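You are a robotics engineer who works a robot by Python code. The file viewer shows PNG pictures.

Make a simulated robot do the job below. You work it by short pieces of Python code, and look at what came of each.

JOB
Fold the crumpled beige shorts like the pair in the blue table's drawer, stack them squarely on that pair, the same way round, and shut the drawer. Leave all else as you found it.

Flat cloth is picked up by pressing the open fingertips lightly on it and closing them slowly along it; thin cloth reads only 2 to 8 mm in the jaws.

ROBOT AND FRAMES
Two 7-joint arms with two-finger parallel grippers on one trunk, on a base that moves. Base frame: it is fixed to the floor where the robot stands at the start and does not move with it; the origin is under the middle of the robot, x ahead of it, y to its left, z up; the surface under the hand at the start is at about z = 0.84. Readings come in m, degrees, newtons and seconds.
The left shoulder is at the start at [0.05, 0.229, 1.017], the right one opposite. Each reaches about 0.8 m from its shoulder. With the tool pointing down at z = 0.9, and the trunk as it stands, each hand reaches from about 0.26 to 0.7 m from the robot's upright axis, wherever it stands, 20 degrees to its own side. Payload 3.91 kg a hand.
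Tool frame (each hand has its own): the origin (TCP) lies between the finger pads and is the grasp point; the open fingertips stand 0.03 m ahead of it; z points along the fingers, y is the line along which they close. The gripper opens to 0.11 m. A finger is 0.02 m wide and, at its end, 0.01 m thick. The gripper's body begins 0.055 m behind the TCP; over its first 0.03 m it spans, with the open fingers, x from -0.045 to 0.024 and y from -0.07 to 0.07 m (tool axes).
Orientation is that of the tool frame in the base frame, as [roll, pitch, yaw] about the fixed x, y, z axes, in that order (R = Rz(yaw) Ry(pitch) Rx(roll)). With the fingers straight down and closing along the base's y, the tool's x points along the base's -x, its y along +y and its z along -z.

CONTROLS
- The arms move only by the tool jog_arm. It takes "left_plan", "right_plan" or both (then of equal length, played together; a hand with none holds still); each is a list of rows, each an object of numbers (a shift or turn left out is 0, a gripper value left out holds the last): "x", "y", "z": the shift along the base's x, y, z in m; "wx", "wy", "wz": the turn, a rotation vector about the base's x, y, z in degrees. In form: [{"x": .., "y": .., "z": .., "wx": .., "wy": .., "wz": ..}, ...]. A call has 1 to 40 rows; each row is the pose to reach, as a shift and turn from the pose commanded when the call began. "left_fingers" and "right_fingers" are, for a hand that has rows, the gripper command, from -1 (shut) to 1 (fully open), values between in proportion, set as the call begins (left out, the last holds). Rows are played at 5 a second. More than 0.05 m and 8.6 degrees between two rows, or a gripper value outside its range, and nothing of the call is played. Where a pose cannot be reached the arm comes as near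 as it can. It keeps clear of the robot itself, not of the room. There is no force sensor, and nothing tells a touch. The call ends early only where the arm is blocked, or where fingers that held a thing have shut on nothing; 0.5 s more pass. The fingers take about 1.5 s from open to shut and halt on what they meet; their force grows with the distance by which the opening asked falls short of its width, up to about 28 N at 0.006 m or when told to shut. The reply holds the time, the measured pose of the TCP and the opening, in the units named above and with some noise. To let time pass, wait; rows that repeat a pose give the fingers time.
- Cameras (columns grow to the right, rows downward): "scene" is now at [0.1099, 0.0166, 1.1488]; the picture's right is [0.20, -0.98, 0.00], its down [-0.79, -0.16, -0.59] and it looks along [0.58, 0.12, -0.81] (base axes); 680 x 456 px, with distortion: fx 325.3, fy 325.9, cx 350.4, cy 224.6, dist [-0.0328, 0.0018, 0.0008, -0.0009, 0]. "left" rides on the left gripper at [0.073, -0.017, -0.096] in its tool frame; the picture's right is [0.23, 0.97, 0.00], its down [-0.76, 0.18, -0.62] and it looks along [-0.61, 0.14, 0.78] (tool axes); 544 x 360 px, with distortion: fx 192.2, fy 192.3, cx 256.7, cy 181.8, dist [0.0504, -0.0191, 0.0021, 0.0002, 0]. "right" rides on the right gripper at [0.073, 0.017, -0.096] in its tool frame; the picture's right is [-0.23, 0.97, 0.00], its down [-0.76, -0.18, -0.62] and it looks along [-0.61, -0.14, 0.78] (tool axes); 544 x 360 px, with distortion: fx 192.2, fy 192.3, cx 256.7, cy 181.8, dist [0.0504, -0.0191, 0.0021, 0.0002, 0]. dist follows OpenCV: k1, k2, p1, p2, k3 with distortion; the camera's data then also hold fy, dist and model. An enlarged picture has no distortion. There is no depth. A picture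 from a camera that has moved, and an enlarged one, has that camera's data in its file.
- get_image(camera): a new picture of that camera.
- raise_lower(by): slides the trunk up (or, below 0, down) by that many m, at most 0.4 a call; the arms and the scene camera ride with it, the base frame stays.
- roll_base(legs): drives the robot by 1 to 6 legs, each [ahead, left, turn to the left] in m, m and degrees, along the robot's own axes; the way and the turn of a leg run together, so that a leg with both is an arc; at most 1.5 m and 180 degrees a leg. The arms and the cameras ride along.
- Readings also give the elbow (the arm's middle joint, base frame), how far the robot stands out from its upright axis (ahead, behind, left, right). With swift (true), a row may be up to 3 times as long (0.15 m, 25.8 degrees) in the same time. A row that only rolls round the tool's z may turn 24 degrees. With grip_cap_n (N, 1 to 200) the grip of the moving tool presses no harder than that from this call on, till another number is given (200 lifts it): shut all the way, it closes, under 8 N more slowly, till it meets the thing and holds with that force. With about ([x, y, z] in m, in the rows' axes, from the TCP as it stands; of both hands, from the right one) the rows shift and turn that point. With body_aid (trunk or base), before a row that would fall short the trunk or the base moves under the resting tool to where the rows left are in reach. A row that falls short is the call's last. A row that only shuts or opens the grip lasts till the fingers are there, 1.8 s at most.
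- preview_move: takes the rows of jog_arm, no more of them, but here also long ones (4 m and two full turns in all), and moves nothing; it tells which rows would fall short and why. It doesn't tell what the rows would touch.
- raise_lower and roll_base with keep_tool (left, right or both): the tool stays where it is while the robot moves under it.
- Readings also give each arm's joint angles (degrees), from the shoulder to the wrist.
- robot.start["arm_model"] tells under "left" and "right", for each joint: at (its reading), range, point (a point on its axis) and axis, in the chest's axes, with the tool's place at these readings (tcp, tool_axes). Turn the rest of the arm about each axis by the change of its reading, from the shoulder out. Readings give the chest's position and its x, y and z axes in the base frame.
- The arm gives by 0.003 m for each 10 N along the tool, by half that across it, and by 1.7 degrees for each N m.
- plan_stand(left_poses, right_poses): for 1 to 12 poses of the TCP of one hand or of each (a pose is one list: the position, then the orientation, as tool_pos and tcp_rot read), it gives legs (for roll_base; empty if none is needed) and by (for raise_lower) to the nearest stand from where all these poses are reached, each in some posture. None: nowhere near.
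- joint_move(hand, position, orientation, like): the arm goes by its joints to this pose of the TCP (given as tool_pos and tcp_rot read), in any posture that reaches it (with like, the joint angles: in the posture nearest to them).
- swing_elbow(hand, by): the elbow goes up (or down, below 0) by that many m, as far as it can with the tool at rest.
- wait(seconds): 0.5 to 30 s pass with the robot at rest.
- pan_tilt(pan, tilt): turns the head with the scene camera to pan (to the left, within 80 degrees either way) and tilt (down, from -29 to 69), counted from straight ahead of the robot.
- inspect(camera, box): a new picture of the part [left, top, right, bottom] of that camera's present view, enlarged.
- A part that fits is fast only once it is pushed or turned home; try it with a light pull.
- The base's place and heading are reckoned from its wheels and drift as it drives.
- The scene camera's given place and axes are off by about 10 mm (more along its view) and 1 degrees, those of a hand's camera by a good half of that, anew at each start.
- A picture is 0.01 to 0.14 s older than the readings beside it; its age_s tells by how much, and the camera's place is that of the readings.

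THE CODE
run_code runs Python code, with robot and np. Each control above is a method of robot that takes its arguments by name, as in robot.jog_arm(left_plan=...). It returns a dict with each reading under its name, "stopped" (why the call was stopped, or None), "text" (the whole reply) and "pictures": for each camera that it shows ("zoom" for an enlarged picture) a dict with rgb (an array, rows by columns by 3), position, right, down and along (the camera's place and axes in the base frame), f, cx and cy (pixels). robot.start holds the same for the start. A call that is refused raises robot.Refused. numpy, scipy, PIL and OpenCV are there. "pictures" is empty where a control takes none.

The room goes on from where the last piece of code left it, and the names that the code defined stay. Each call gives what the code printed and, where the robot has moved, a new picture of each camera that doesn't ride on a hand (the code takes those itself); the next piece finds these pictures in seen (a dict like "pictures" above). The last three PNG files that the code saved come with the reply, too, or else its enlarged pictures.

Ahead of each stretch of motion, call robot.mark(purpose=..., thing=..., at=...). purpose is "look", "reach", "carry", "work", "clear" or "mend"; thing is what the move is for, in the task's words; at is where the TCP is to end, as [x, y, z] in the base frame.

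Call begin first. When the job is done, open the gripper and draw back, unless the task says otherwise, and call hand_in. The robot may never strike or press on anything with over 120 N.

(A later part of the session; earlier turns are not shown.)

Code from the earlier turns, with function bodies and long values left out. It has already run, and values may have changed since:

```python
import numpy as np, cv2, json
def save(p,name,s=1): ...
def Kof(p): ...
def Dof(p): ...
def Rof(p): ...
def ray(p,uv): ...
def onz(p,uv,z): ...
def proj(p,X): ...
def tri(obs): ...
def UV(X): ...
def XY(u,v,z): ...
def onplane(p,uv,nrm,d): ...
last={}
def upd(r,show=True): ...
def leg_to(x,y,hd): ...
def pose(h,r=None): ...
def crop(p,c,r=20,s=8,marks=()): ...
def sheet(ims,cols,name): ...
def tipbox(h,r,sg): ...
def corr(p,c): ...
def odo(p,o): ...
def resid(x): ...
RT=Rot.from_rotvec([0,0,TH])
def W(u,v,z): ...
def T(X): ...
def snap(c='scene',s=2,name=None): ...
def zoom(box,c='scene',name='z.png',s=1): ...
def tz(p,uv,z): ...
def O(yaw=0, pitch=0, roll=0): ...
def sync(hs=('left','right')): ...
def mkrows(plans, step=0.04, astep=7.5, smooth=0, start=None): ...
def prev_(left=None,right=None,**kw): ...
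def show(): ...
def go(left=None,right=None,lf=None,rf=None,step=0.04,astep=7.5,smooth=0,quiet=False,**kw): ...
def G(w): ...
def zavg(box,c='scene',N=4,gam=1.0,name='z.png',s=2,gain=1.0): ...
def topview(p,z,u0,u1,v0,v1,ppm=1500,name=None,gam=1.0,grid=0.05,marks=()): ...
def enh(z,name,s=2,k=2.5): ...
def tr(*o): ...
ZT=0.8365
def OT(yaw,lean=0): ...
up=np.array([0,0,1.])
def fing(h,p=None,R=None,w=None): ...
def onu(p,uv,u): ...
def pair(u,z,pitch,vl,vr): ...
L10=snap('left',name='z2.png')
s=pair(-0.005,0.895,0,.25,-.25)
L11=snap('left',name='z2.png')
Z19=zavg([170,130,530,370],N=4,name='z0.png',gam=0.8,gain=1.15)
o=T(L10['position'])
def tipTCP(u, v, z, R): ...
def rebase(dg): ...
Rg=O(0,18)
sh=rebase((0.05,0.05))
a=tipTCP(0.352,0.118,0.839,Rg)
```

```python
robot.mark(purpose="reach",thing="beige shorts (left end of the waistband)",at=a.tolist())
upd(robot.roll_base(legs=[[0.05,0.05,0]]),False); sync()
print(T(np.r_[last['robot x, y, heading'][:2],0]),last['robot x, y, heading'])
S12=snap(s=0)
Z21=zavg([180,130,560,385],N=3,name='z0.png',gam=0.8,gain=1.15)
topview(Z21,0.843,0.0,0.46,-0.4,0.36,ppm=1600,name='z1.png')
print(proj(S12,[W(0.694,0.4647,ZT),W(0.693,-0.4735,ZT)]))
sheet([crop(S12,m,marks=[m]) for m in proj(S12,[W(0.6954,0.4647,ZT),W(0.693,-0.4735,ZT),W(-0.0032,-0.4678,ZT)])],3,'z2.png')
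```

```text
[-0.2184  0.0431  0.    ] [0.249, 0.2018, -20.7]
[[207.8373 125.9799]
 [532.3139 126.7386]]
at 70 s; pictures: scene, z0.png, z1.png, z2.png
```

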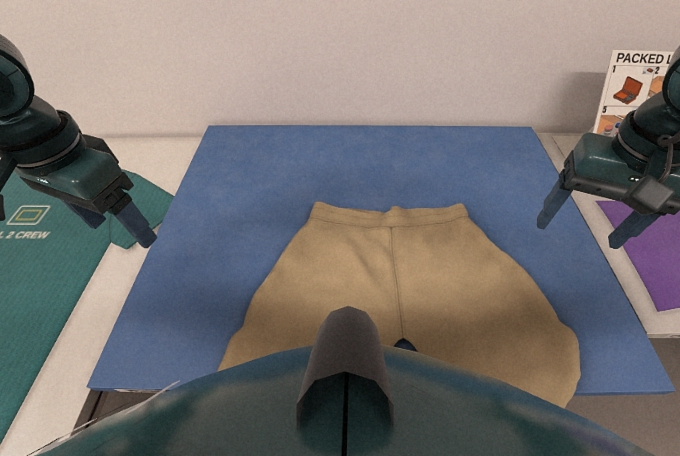

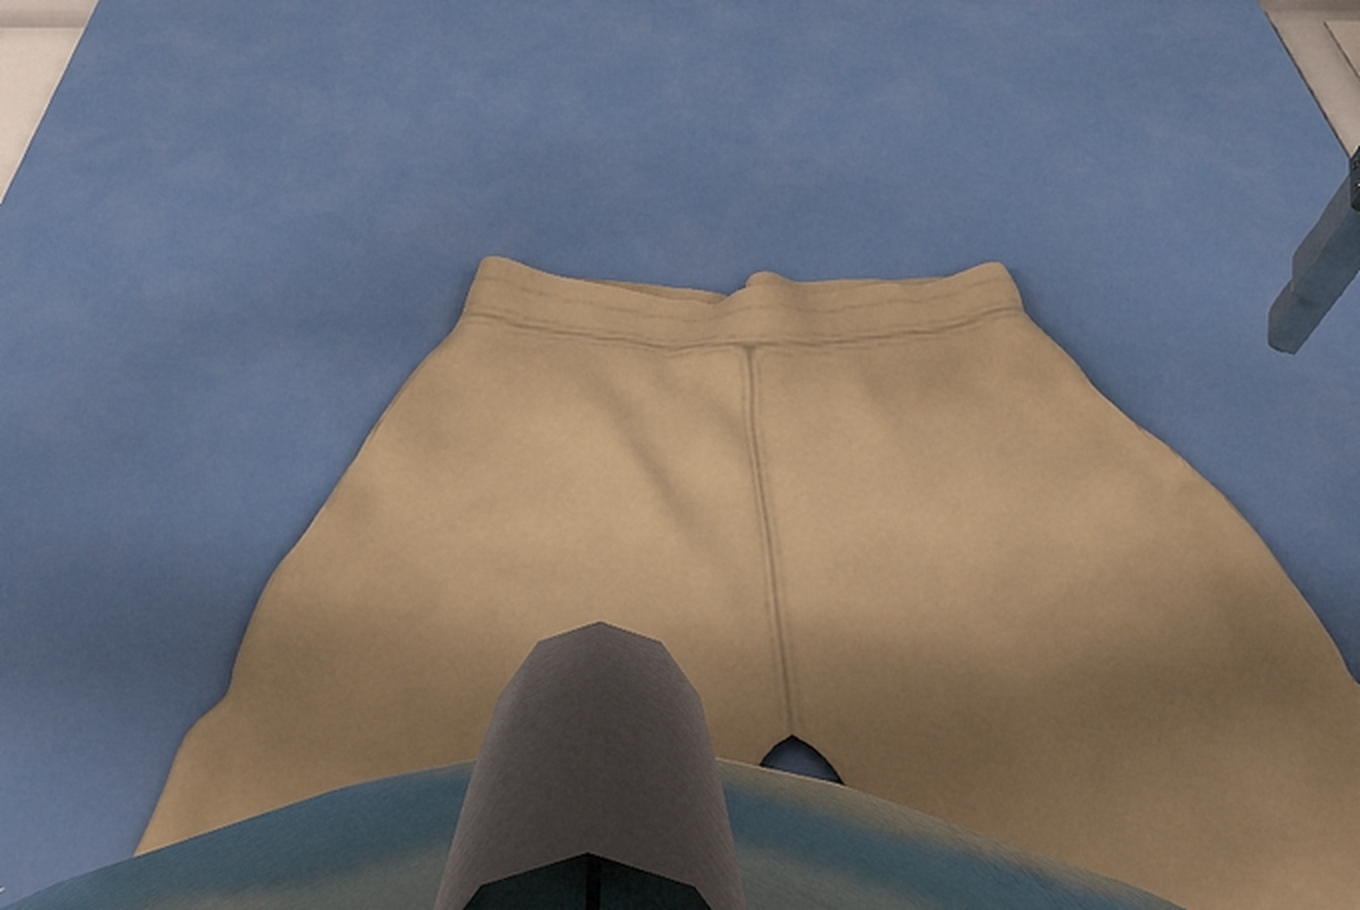

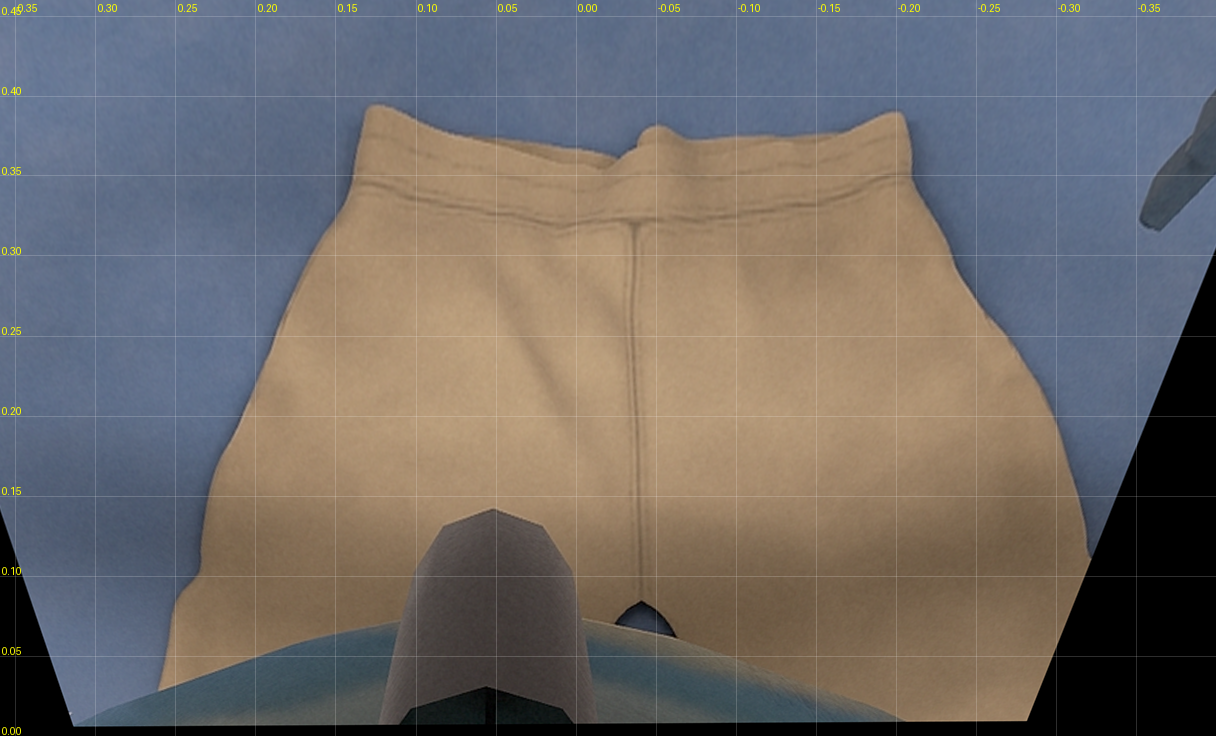

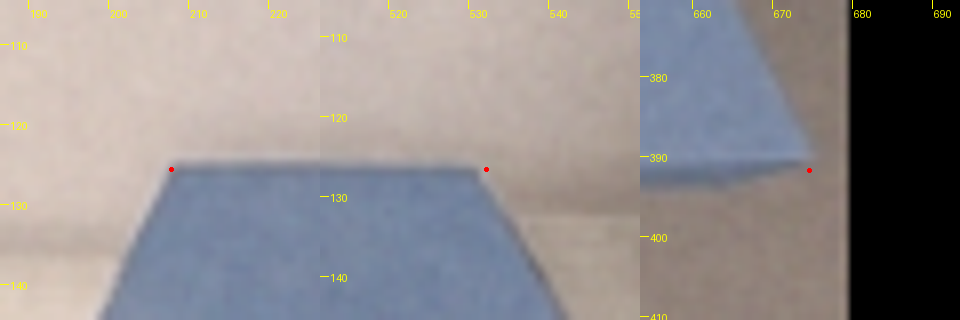

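```python
zg=Rg.apply([0,0,1]); a=tipTCP(0.351,0.116,0.839,Rg)
go(right=[(a-0.055*zg,Rg)],rf=G(0.07),smooth=1)
R13=snap('right',name='z1.png')
topview(R13,0.845,0.27,0.43,0.0,0.2,ppm=4000,name='z2.png',marks=fing('right',a,Rg),grid=0.02,gam=0.8)
```

```text
t 73.2 stopped None chest z 1.2577
  left [0.1499 0.3493 1.0801] err [ 0.0001 -0.0005  0.0003] 0.1 w 0.0803 q [76.7, 72.7, -72.5, 122.6, 89.1, -96.0, 29.2] el [-0.06    0.5636  1.2381]
  right [0.3245 0.116  0.9233] err [-0.0002 -0.      0.0004] 0.3 w 0.0695 q [75.8, -5.1, -99.1, 58.0, -115.5, 69.3, -109.6] el [ 0.1256 -0.1379  1.1792]
at 73 s; pictures: scene, z1.png, z2.png
```

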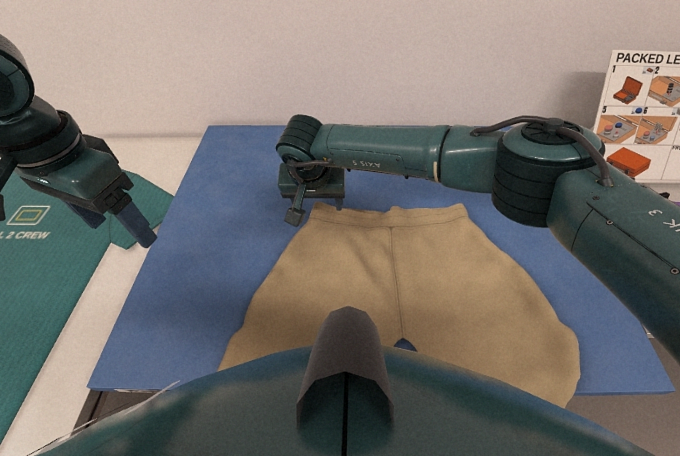

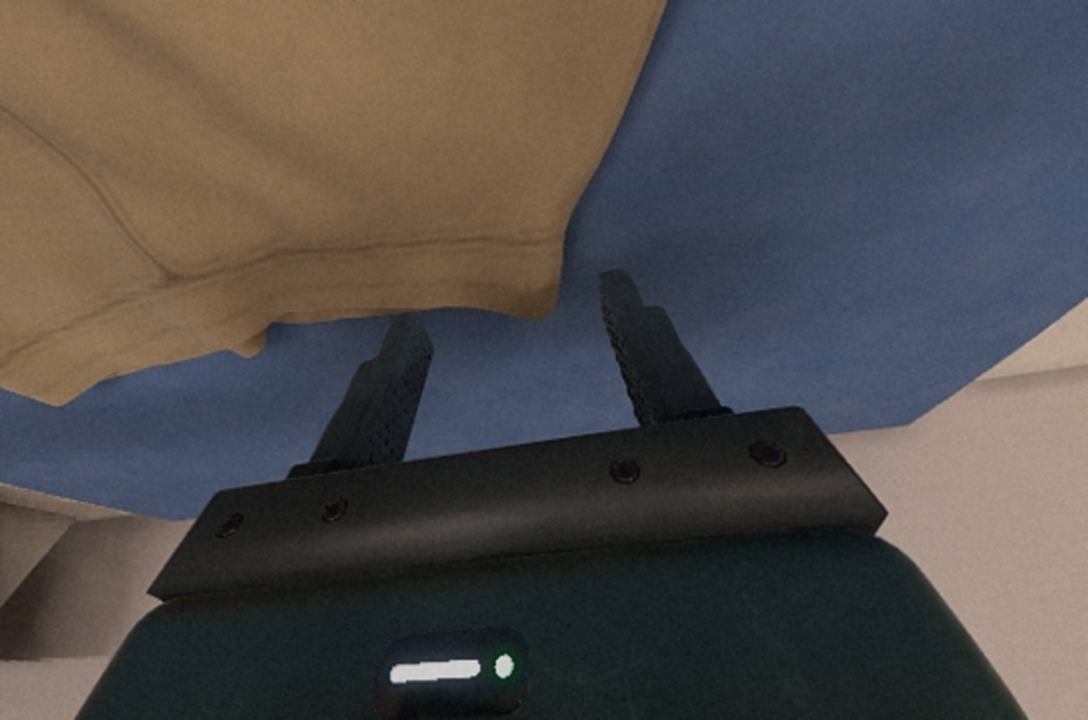

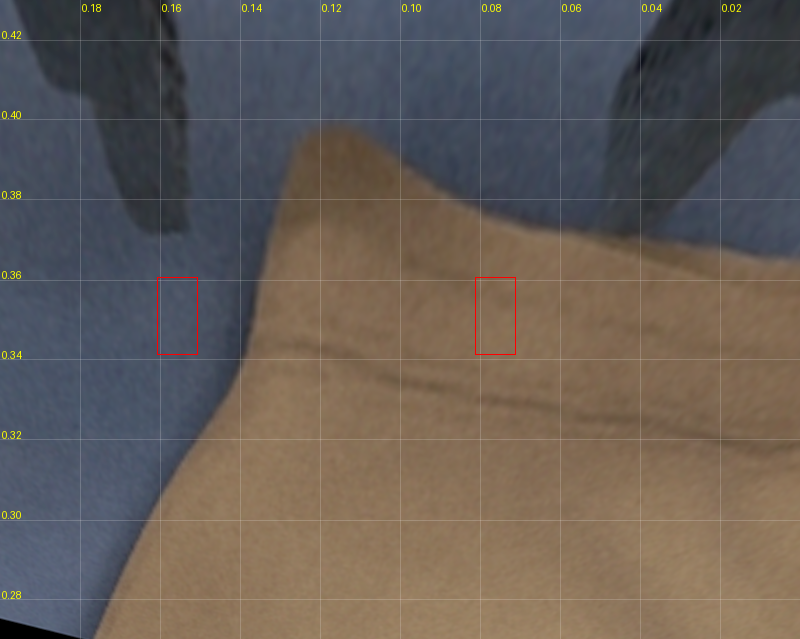

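```python
a=tipTCP(0.355,0.122,0.8395,Rg)
go(right=[(a-0.012*zg,Rg,2),(a,Rg,2)])
go(right=[(a,Rg)],rf=-1,grip_cap_n=10)
R13=snap('right',name='z1.png')
```

```text
t 74.4 stopped None chest z 1.2582
  left [0.1494 0.3499 1.0802] err [-0.0004  0.      0.0004] 0.1 w 0.0803 q [76.7, 72.7, -72.5, 122.6, 89.1, -96.0, 29.2] el [-0.06    0.5636  1.2381]
  right [0.3455 0.1217 0.8728] err [-0.0002 -0.0003  0.0017] 0.3 w 0.0697 q [69.9, -12.8, -100.3, 38.9, -115.1, 62.1, -118.5] el [ 0.1081 -0.0975  1.1519]
t 79.3 stopped None chest z 1.2581
  left [0.1495 0.3499 1.0801] err [-0.0004  0.0001  0.0003] 0.1 w 0.0803 q [76.7, 72.7, -72.5, 122.6, 89.1, -96.0, 29.2] el [-0.06    0.5636  1.2381]
  right [0.346  0.1215 0.873 ] err [ 0.0003 -0.0005  0.0019] 0.3 w 0.009 q [70.0, -12.8, -100.4, 39.0, -114.9, 62.0, -118.6] el [ 0.1081 -0.0975  1.1519]
at 79 s; pictures: scene, z1.png
```

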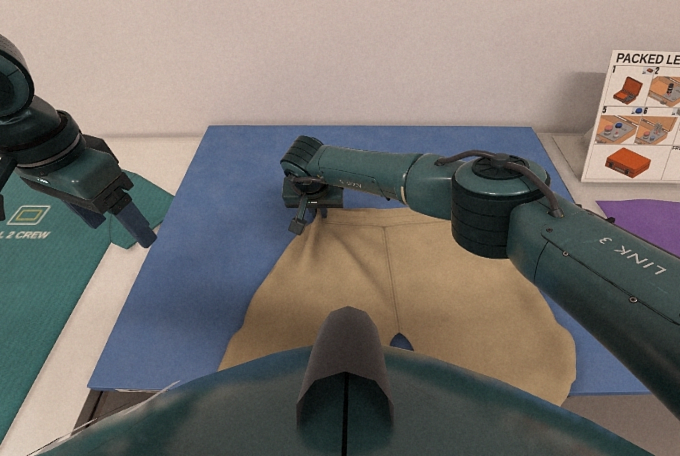

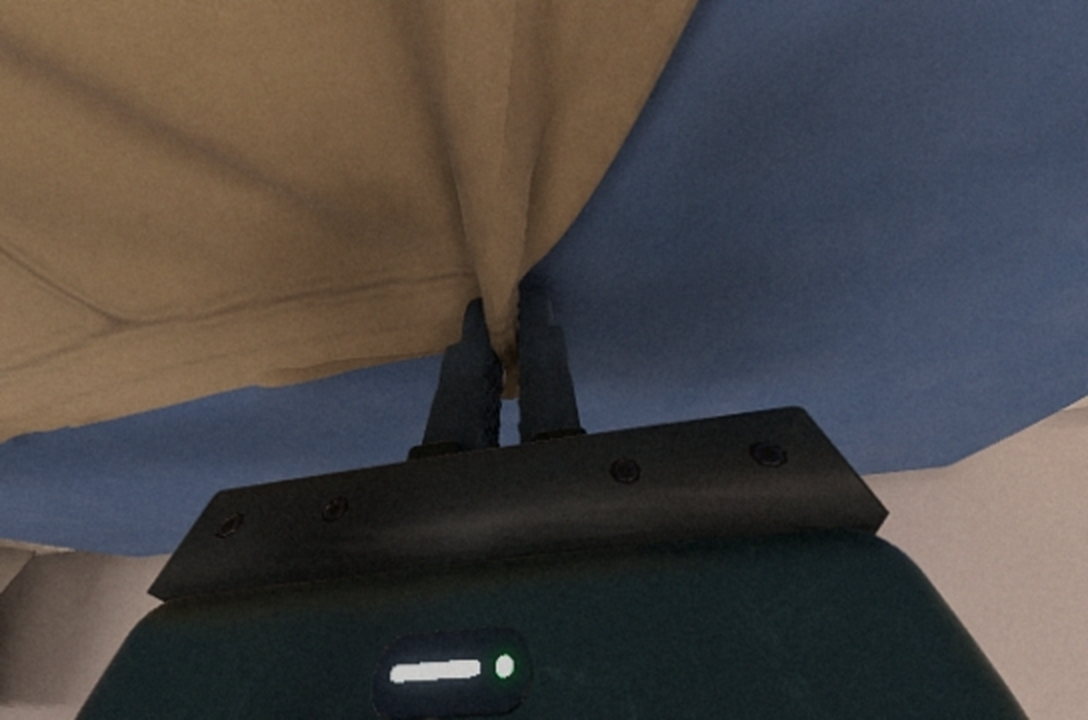

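```python
print('seam',tz(R13,(62,161),0.845))
def tp(u,v,z,R): return (W(u,v,z)-0.03*R.apply([0,0,1]),R)
robot.mark(purpose="work",thing="beige shorts (fold left half over right half)",at=W(0.35,-0.14,0.90).tolist())
go(right=[tp(0.355,0.112,0.865,O(0,18,0)),tp(0.357,0.06,0.92,O(0,16,6)),tp(0.357,-0.02,0.94,O(0,14,12)),tp(0.357,-0.09,0.915,O(0,12,18)),tp(0.357,-0.13,0.885,O(0,10,22))],step=0.03,smooth=1,rf=-1,grip_cap_n=200)
S14=snap(s=0); R14=snap('right',name='z2.png'); L14=snap('left',name='z3.png')
Z22=zavg([210,130,590,385],N=3,name='z1.png',gam=0.8,gain=1.15)
```

```text
seam [ 0.3213 -0.0173  0.845 ]
t 82.2 stopped None chest z 1.2581
  left [0.1498 0.3499 1.08  ] err [-0.      0.0001  0.0002] 0.0 w 0.0803 q [76.7, 72.7, -72.5, 122.6, 89.1, -96.0, 29.2] el [-0.06    0.5636  1.2381]
  right [ 0.352  -0.1415  0.9127] err [ 0.0002 -0.0005  0.0003] 0.1 w 0.0079 q [68.2, 37.7, -85.7, 71.1, -89.0, 55.6, -149.8] el [ 0.0682 -0.3596  1.164 ]
at 82 s; pictures: scene, z2.png, z3.png, z1.png
```

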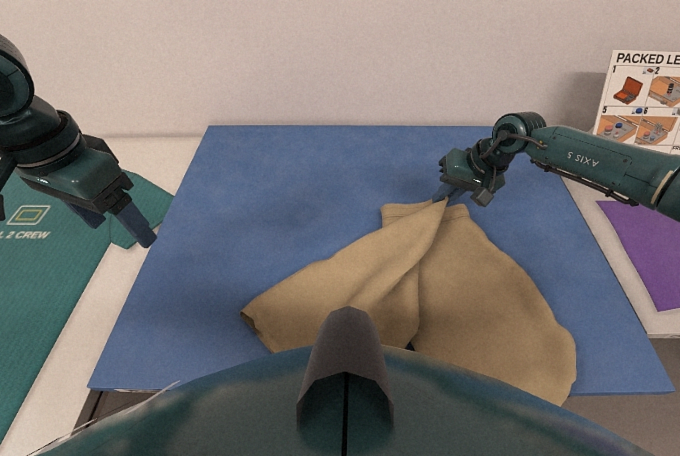

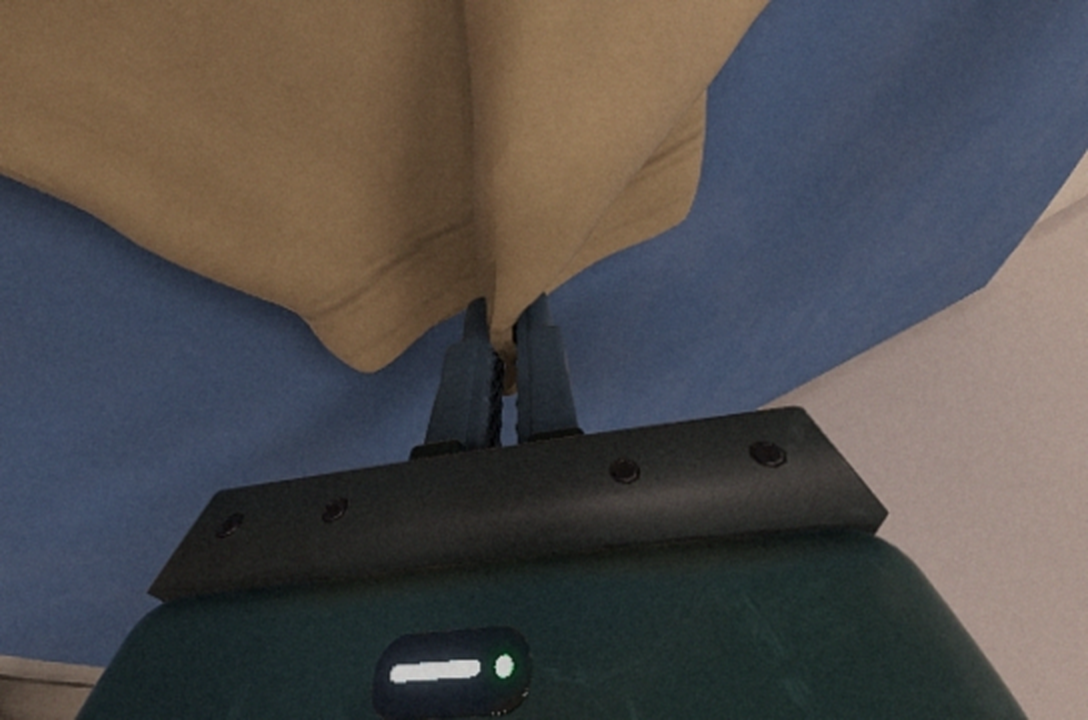

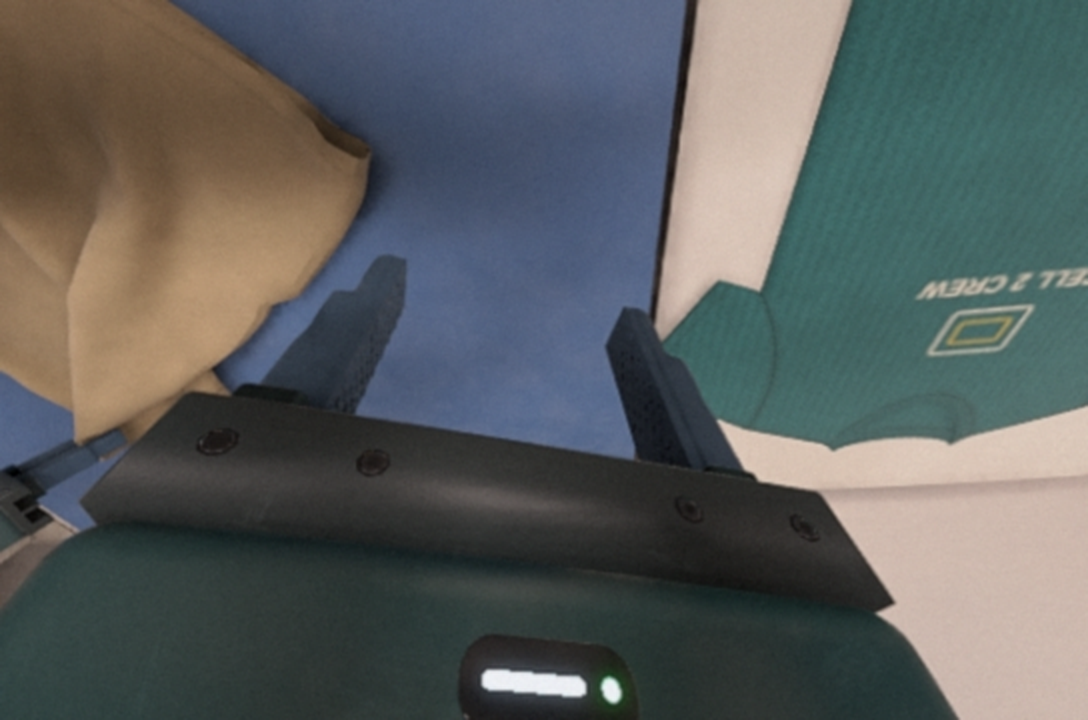

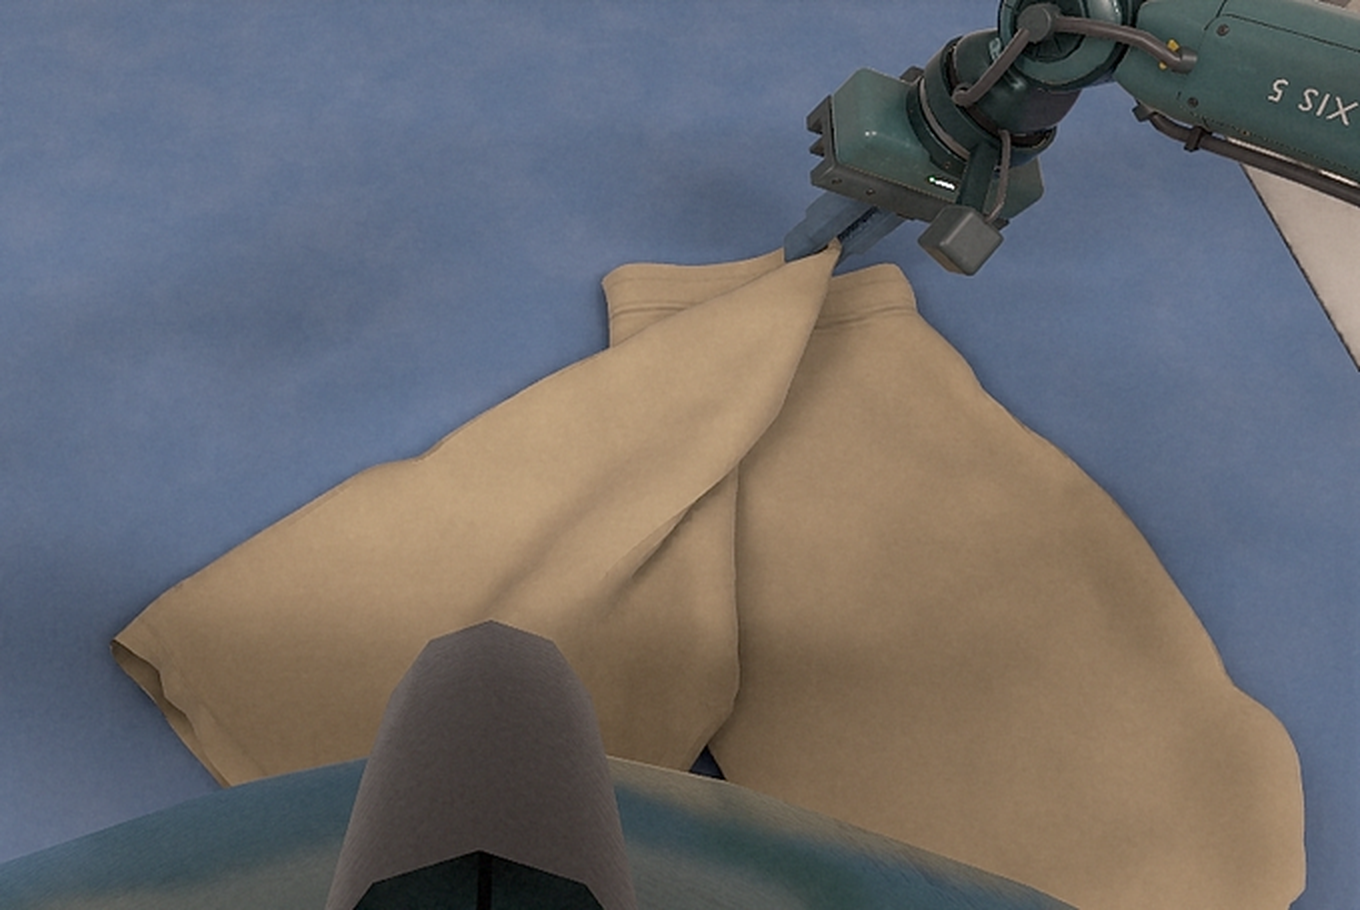

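```python
topview(Z22,0.846,-0.02,0.46,-0.4,0.3,ppm=1700,name='z1.png')
print('fold far',T(tri([(Z22,(605/2,285/2)),(R14,(688/2,215/2))])[0]))
print('right end',T(tri([(Z22,(893/2,264/2)),(R14,(368/2,372/2))])[0]),T(tri([(Z22,(918/2,313/2)),(R14,(302/2,320/2))])[0]))
print('hem corner',T(tri([(Z22,(113/2,641/2)),(L14,(370/2,152/2))])[0]))
Z23=zavg([365,170,485,250],N=4,name='z2.png',gam=0.8,gain=1.15)
```

```text
fold far [ 0.3777 -0.0184  0.8428]
right end [ 0.3763 -0.199   0.8564] [ 0.3465 -0.2107  0.8443]
hem corner [0.1188 0.2398 0.8579]
at 82 s; pictures: z1.png, z2.png
```

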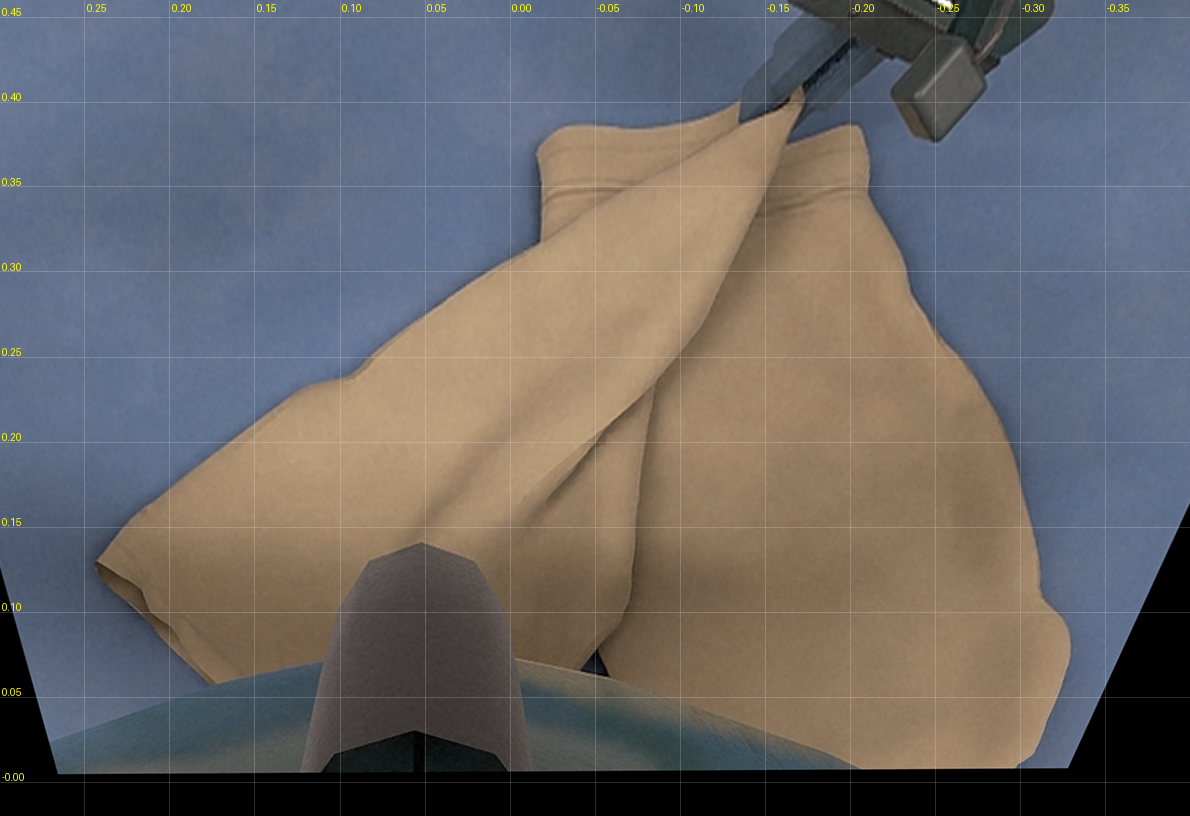

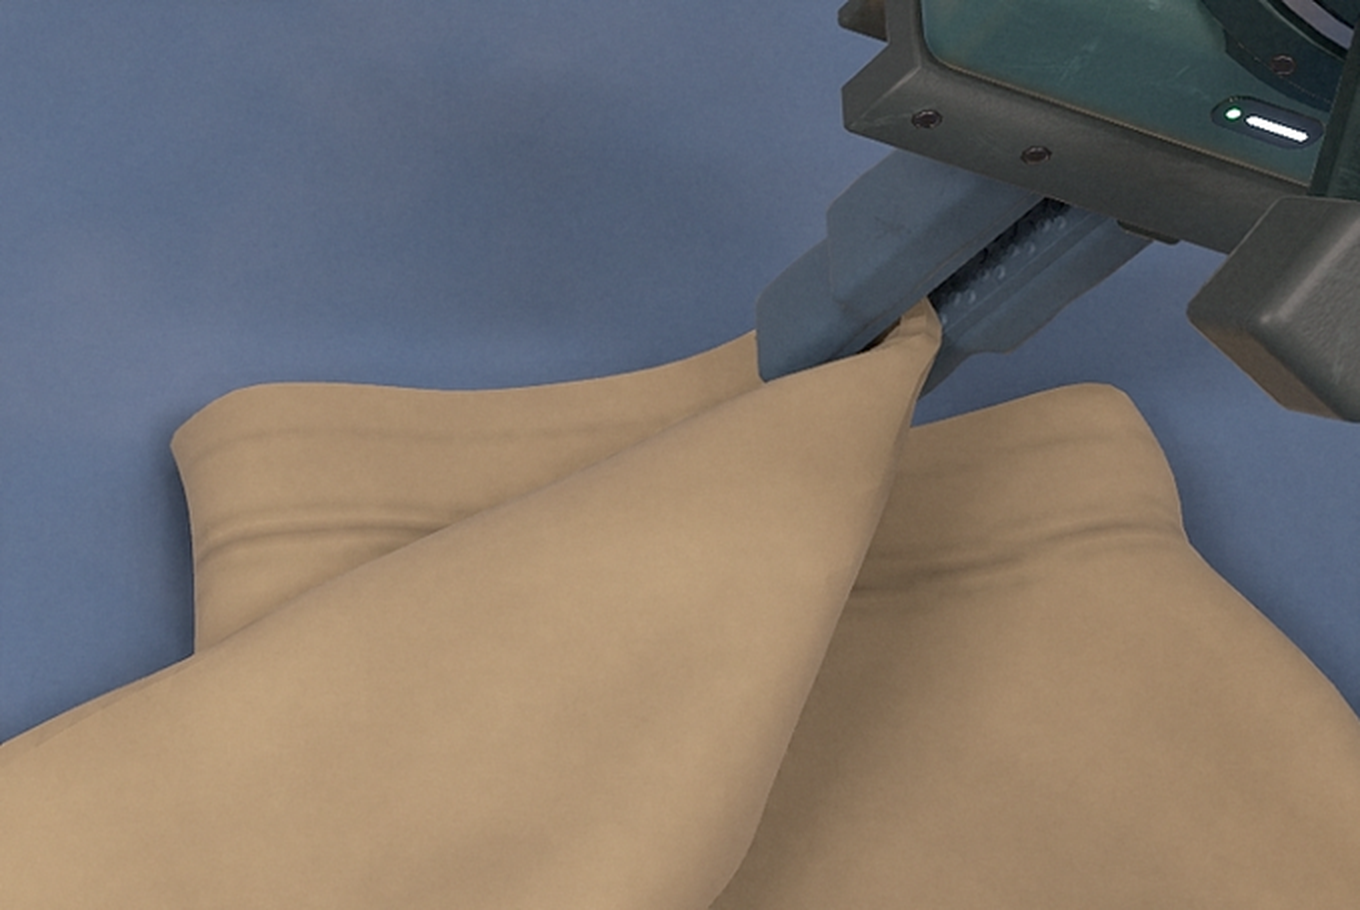

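```python
Rr=O(0,10,28)
e1=tp(0.361,-0.153,0.864,Rr)
go(right=[e1],step=0.015,quiet=True)
robot.mark(purpose="clear",thing="beige shorts (waist corner)",at=W(0.30,-0.2,1.0).tolist())
go(right=[e1],rf=G(0.032),quiet=True)
go(right=[(e1[0]-0.05*Rr.apply([0,0,1]),Rr),(W(0.27,-0.16,1.02),O(0,5,5))],smooth=1)
S15=snap(s=0)
Z24=zavg([210,130,590,385],N=3,name='z1.png',gam=0.8,gain=1.15); R15=snap('right',name='z2.png')
```

```text
t 85.9 stopped None chest z 1.258
  left [0.1498 0.3499 1.0799] err [0.     0.     0.0001] 0.0 w 0.0803 q [76.7, 72.7, -72.5, 122.6, 89.1, -96.0, 29.2] el [-0.06    0.5636  1.2381]
  right [ 0.2697 -0.1609  1.0197] err [-0.0003 -0.0009 -0.0003] 0.4 w 0.0319 q [81.8, 47.3, -88.0, 99.1, -97.2, 79.9, -127.7] el [ 0.0508 -0.3992  1.2269]
at 86 s; pictures: scene, z1.png, z2.png
```

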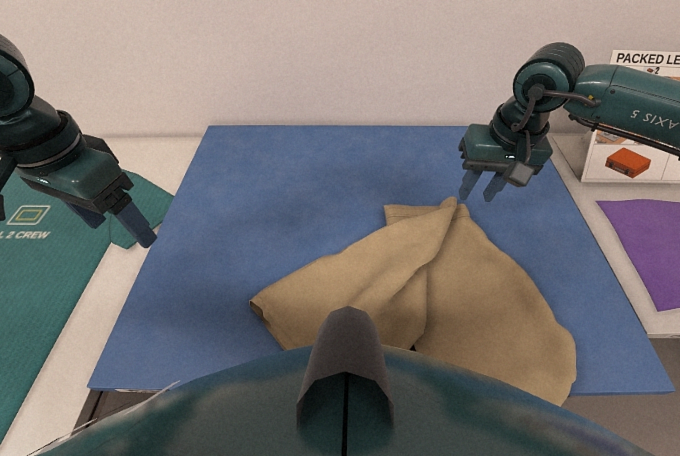

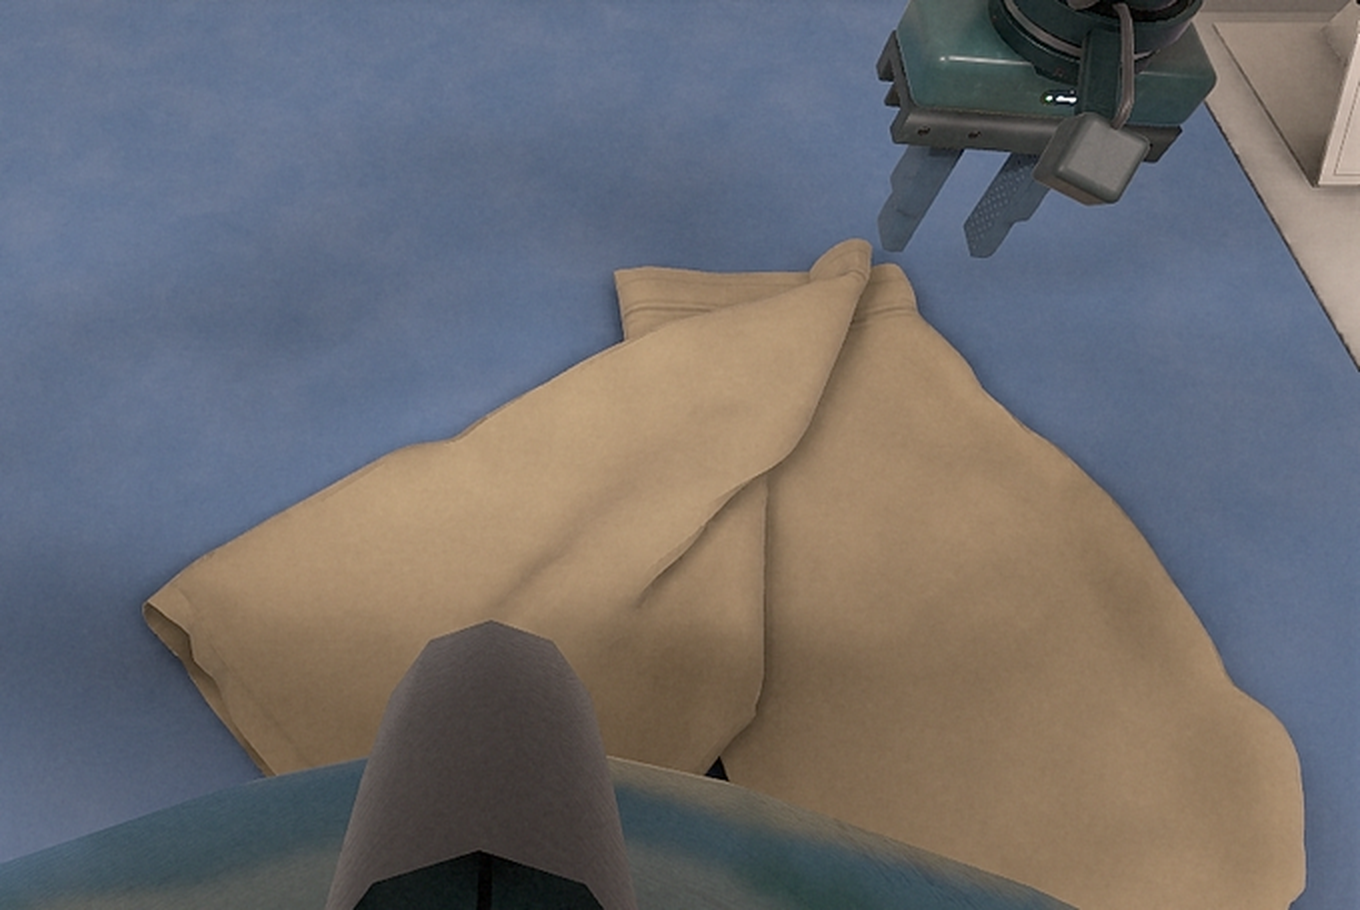

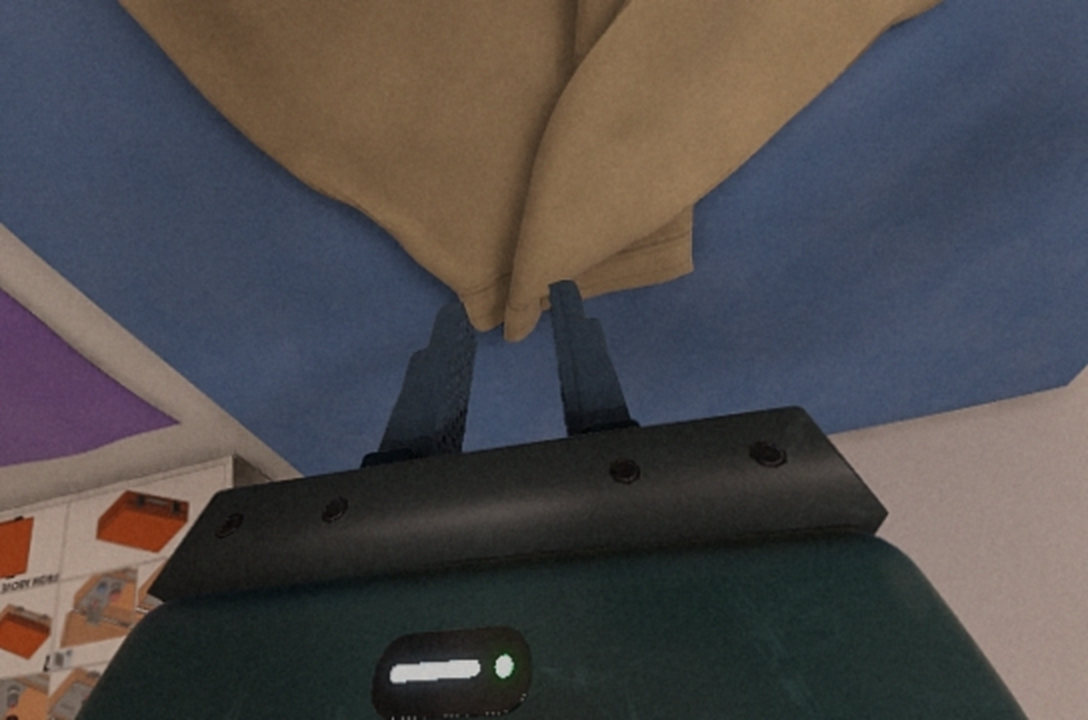

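```python
robot.mark(purpose="reach",thing="beige shorts (hem corner of the left leg)",at=W(0.135,0.21,0.87).tolist())
upd(robot.roll_base(legs=[[-0.11,0,0]]),False); sync()
print(T(np.r_[last['robot x, y, heading'][:2],0]),last['robot x, y, heading'])
S16=snap(s=0)
Z25=zavg([200,130,580,385],N=3,name='z0.png',gam=0.8,gain=1.15)
topview(Z25,0.846,-0.12,0.46,-0.42,0.3,ppm=1700,name='z1.png')
sheet([crop(S16,m,marks=[m]) for m in proj(S16,[W(0.6954,0.4647,ZT),W(0.693,-0.4735,ZT),W(-0.0032,-0.4678,ZT),W(0.0011,0.4651,ZT)])],4,'z2.png')
```

```text
[-0.3309  0.0482  0.    ] [0.1455, 0.2463, -21.0]
at 88 s; pictures: scene, z0.png, z1.png, z2.png
```

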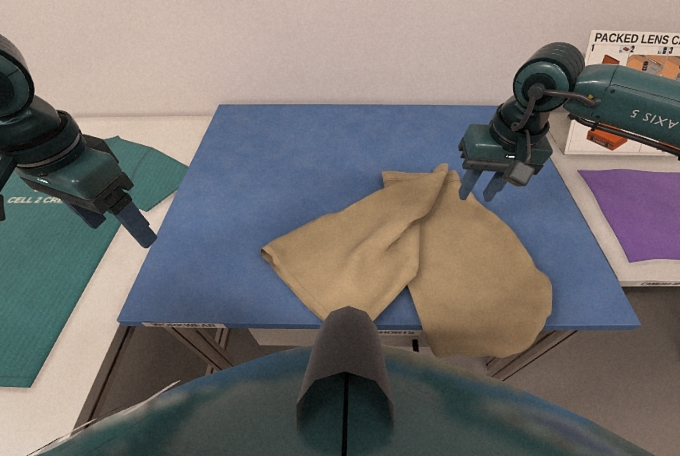

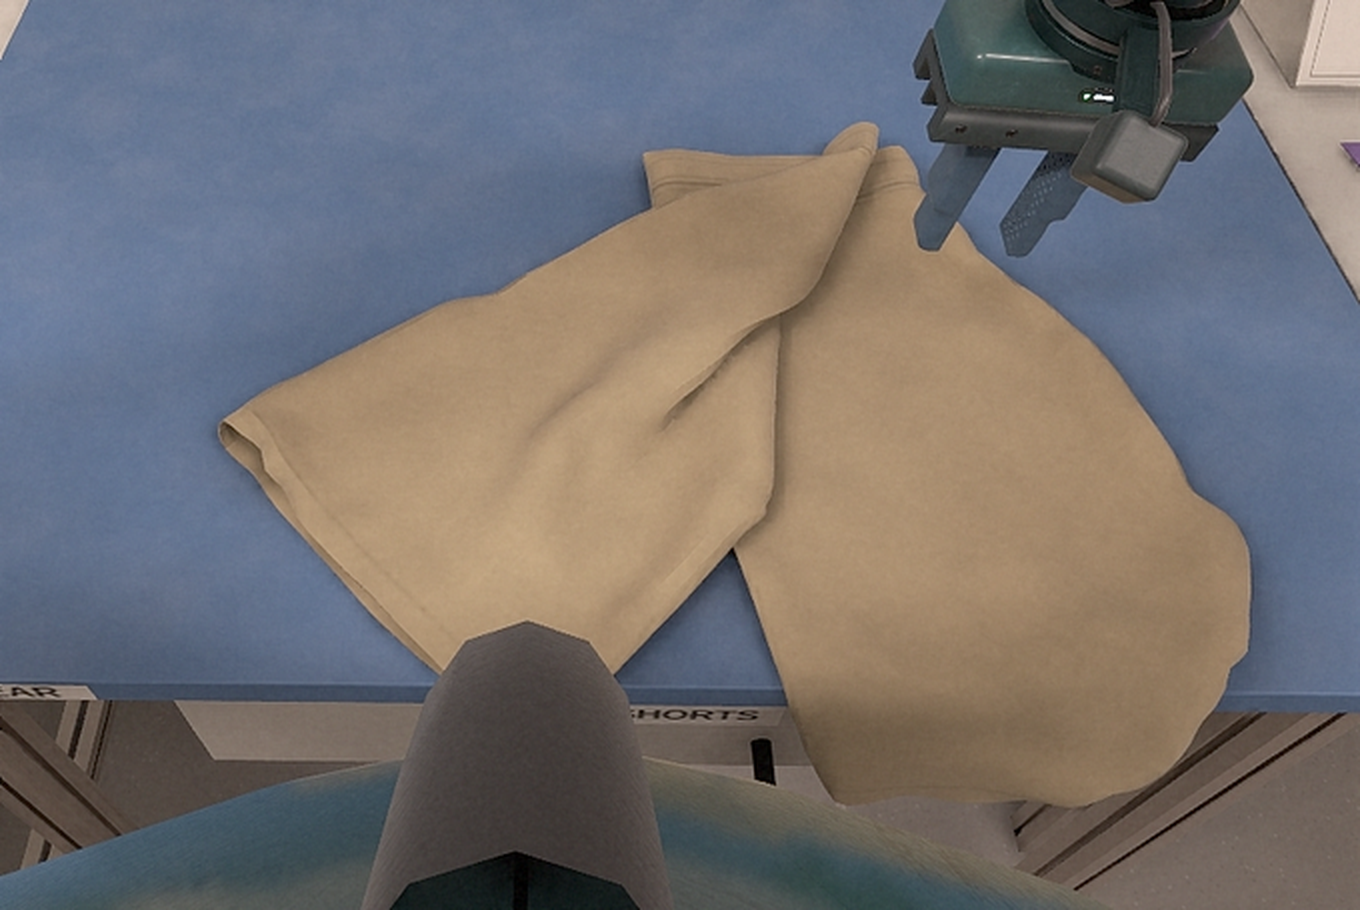

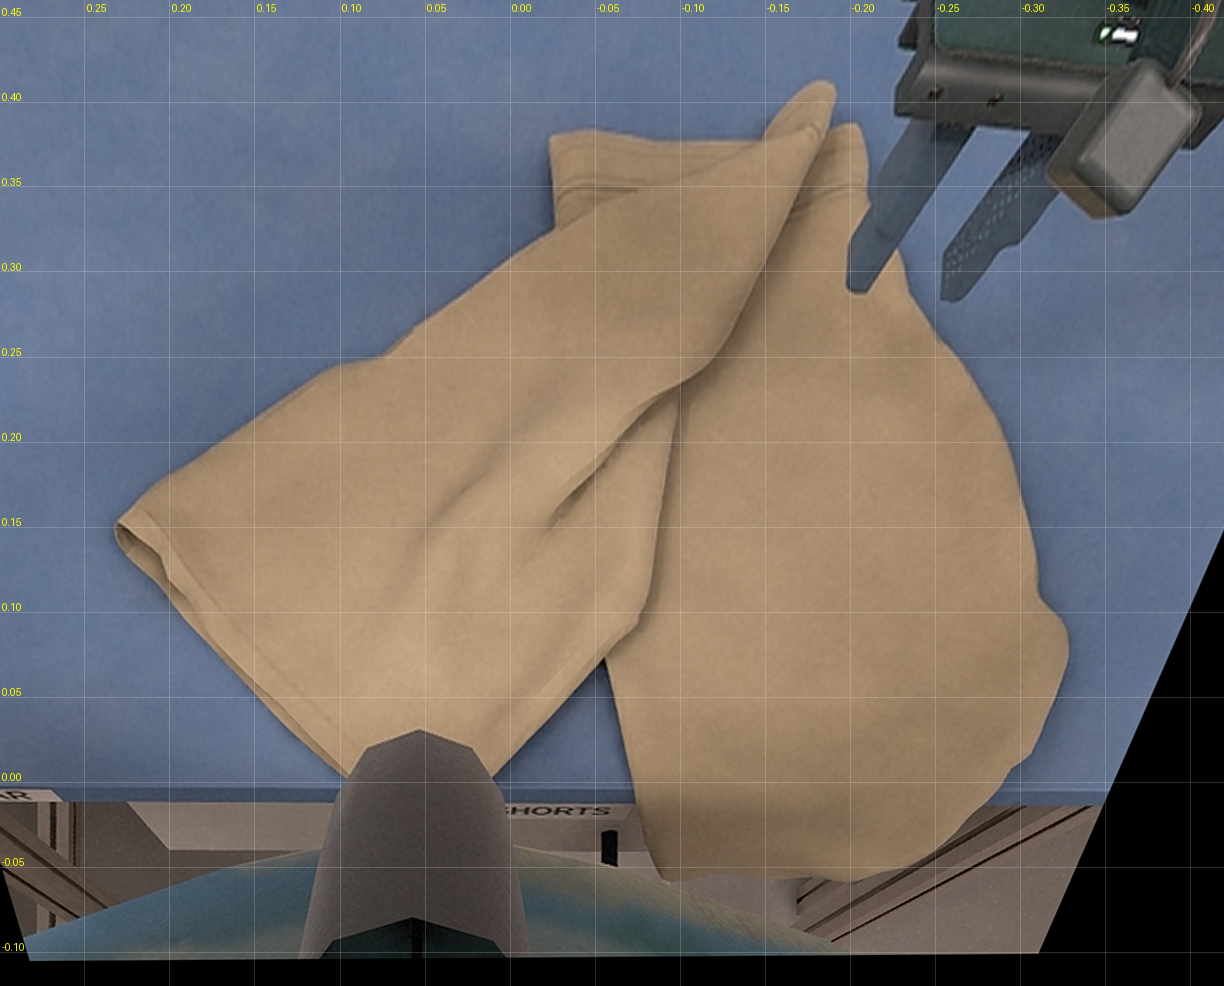

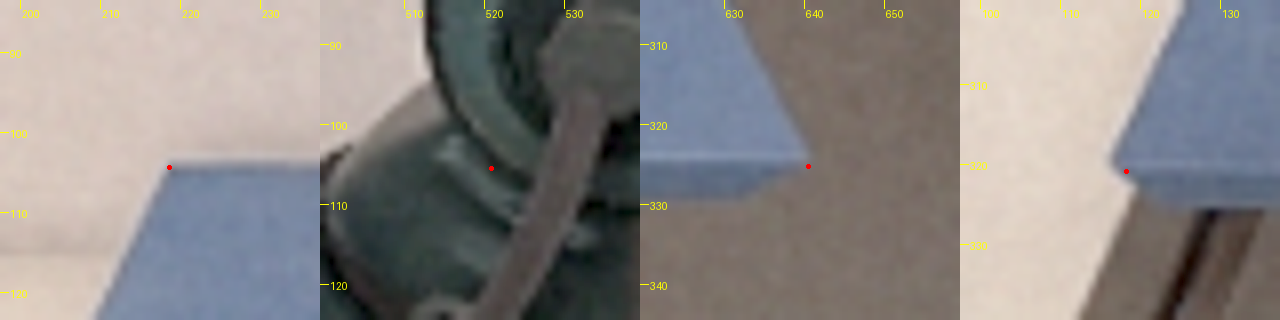

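```python
Z26=zavg([410,240,590,365],N=5,name='z1.png',gam=0.8,gain=1.15); enh(Z26,'z1.png',k=2.5)
R16=snap('right',name='z2.png')
Z27=zavg([245,215,365,330],N=4,name='z3.png',gam=0.8,gain=1.15)
```

```text
at 88 s; pictures: z1.png, z2.png, z3.png
```

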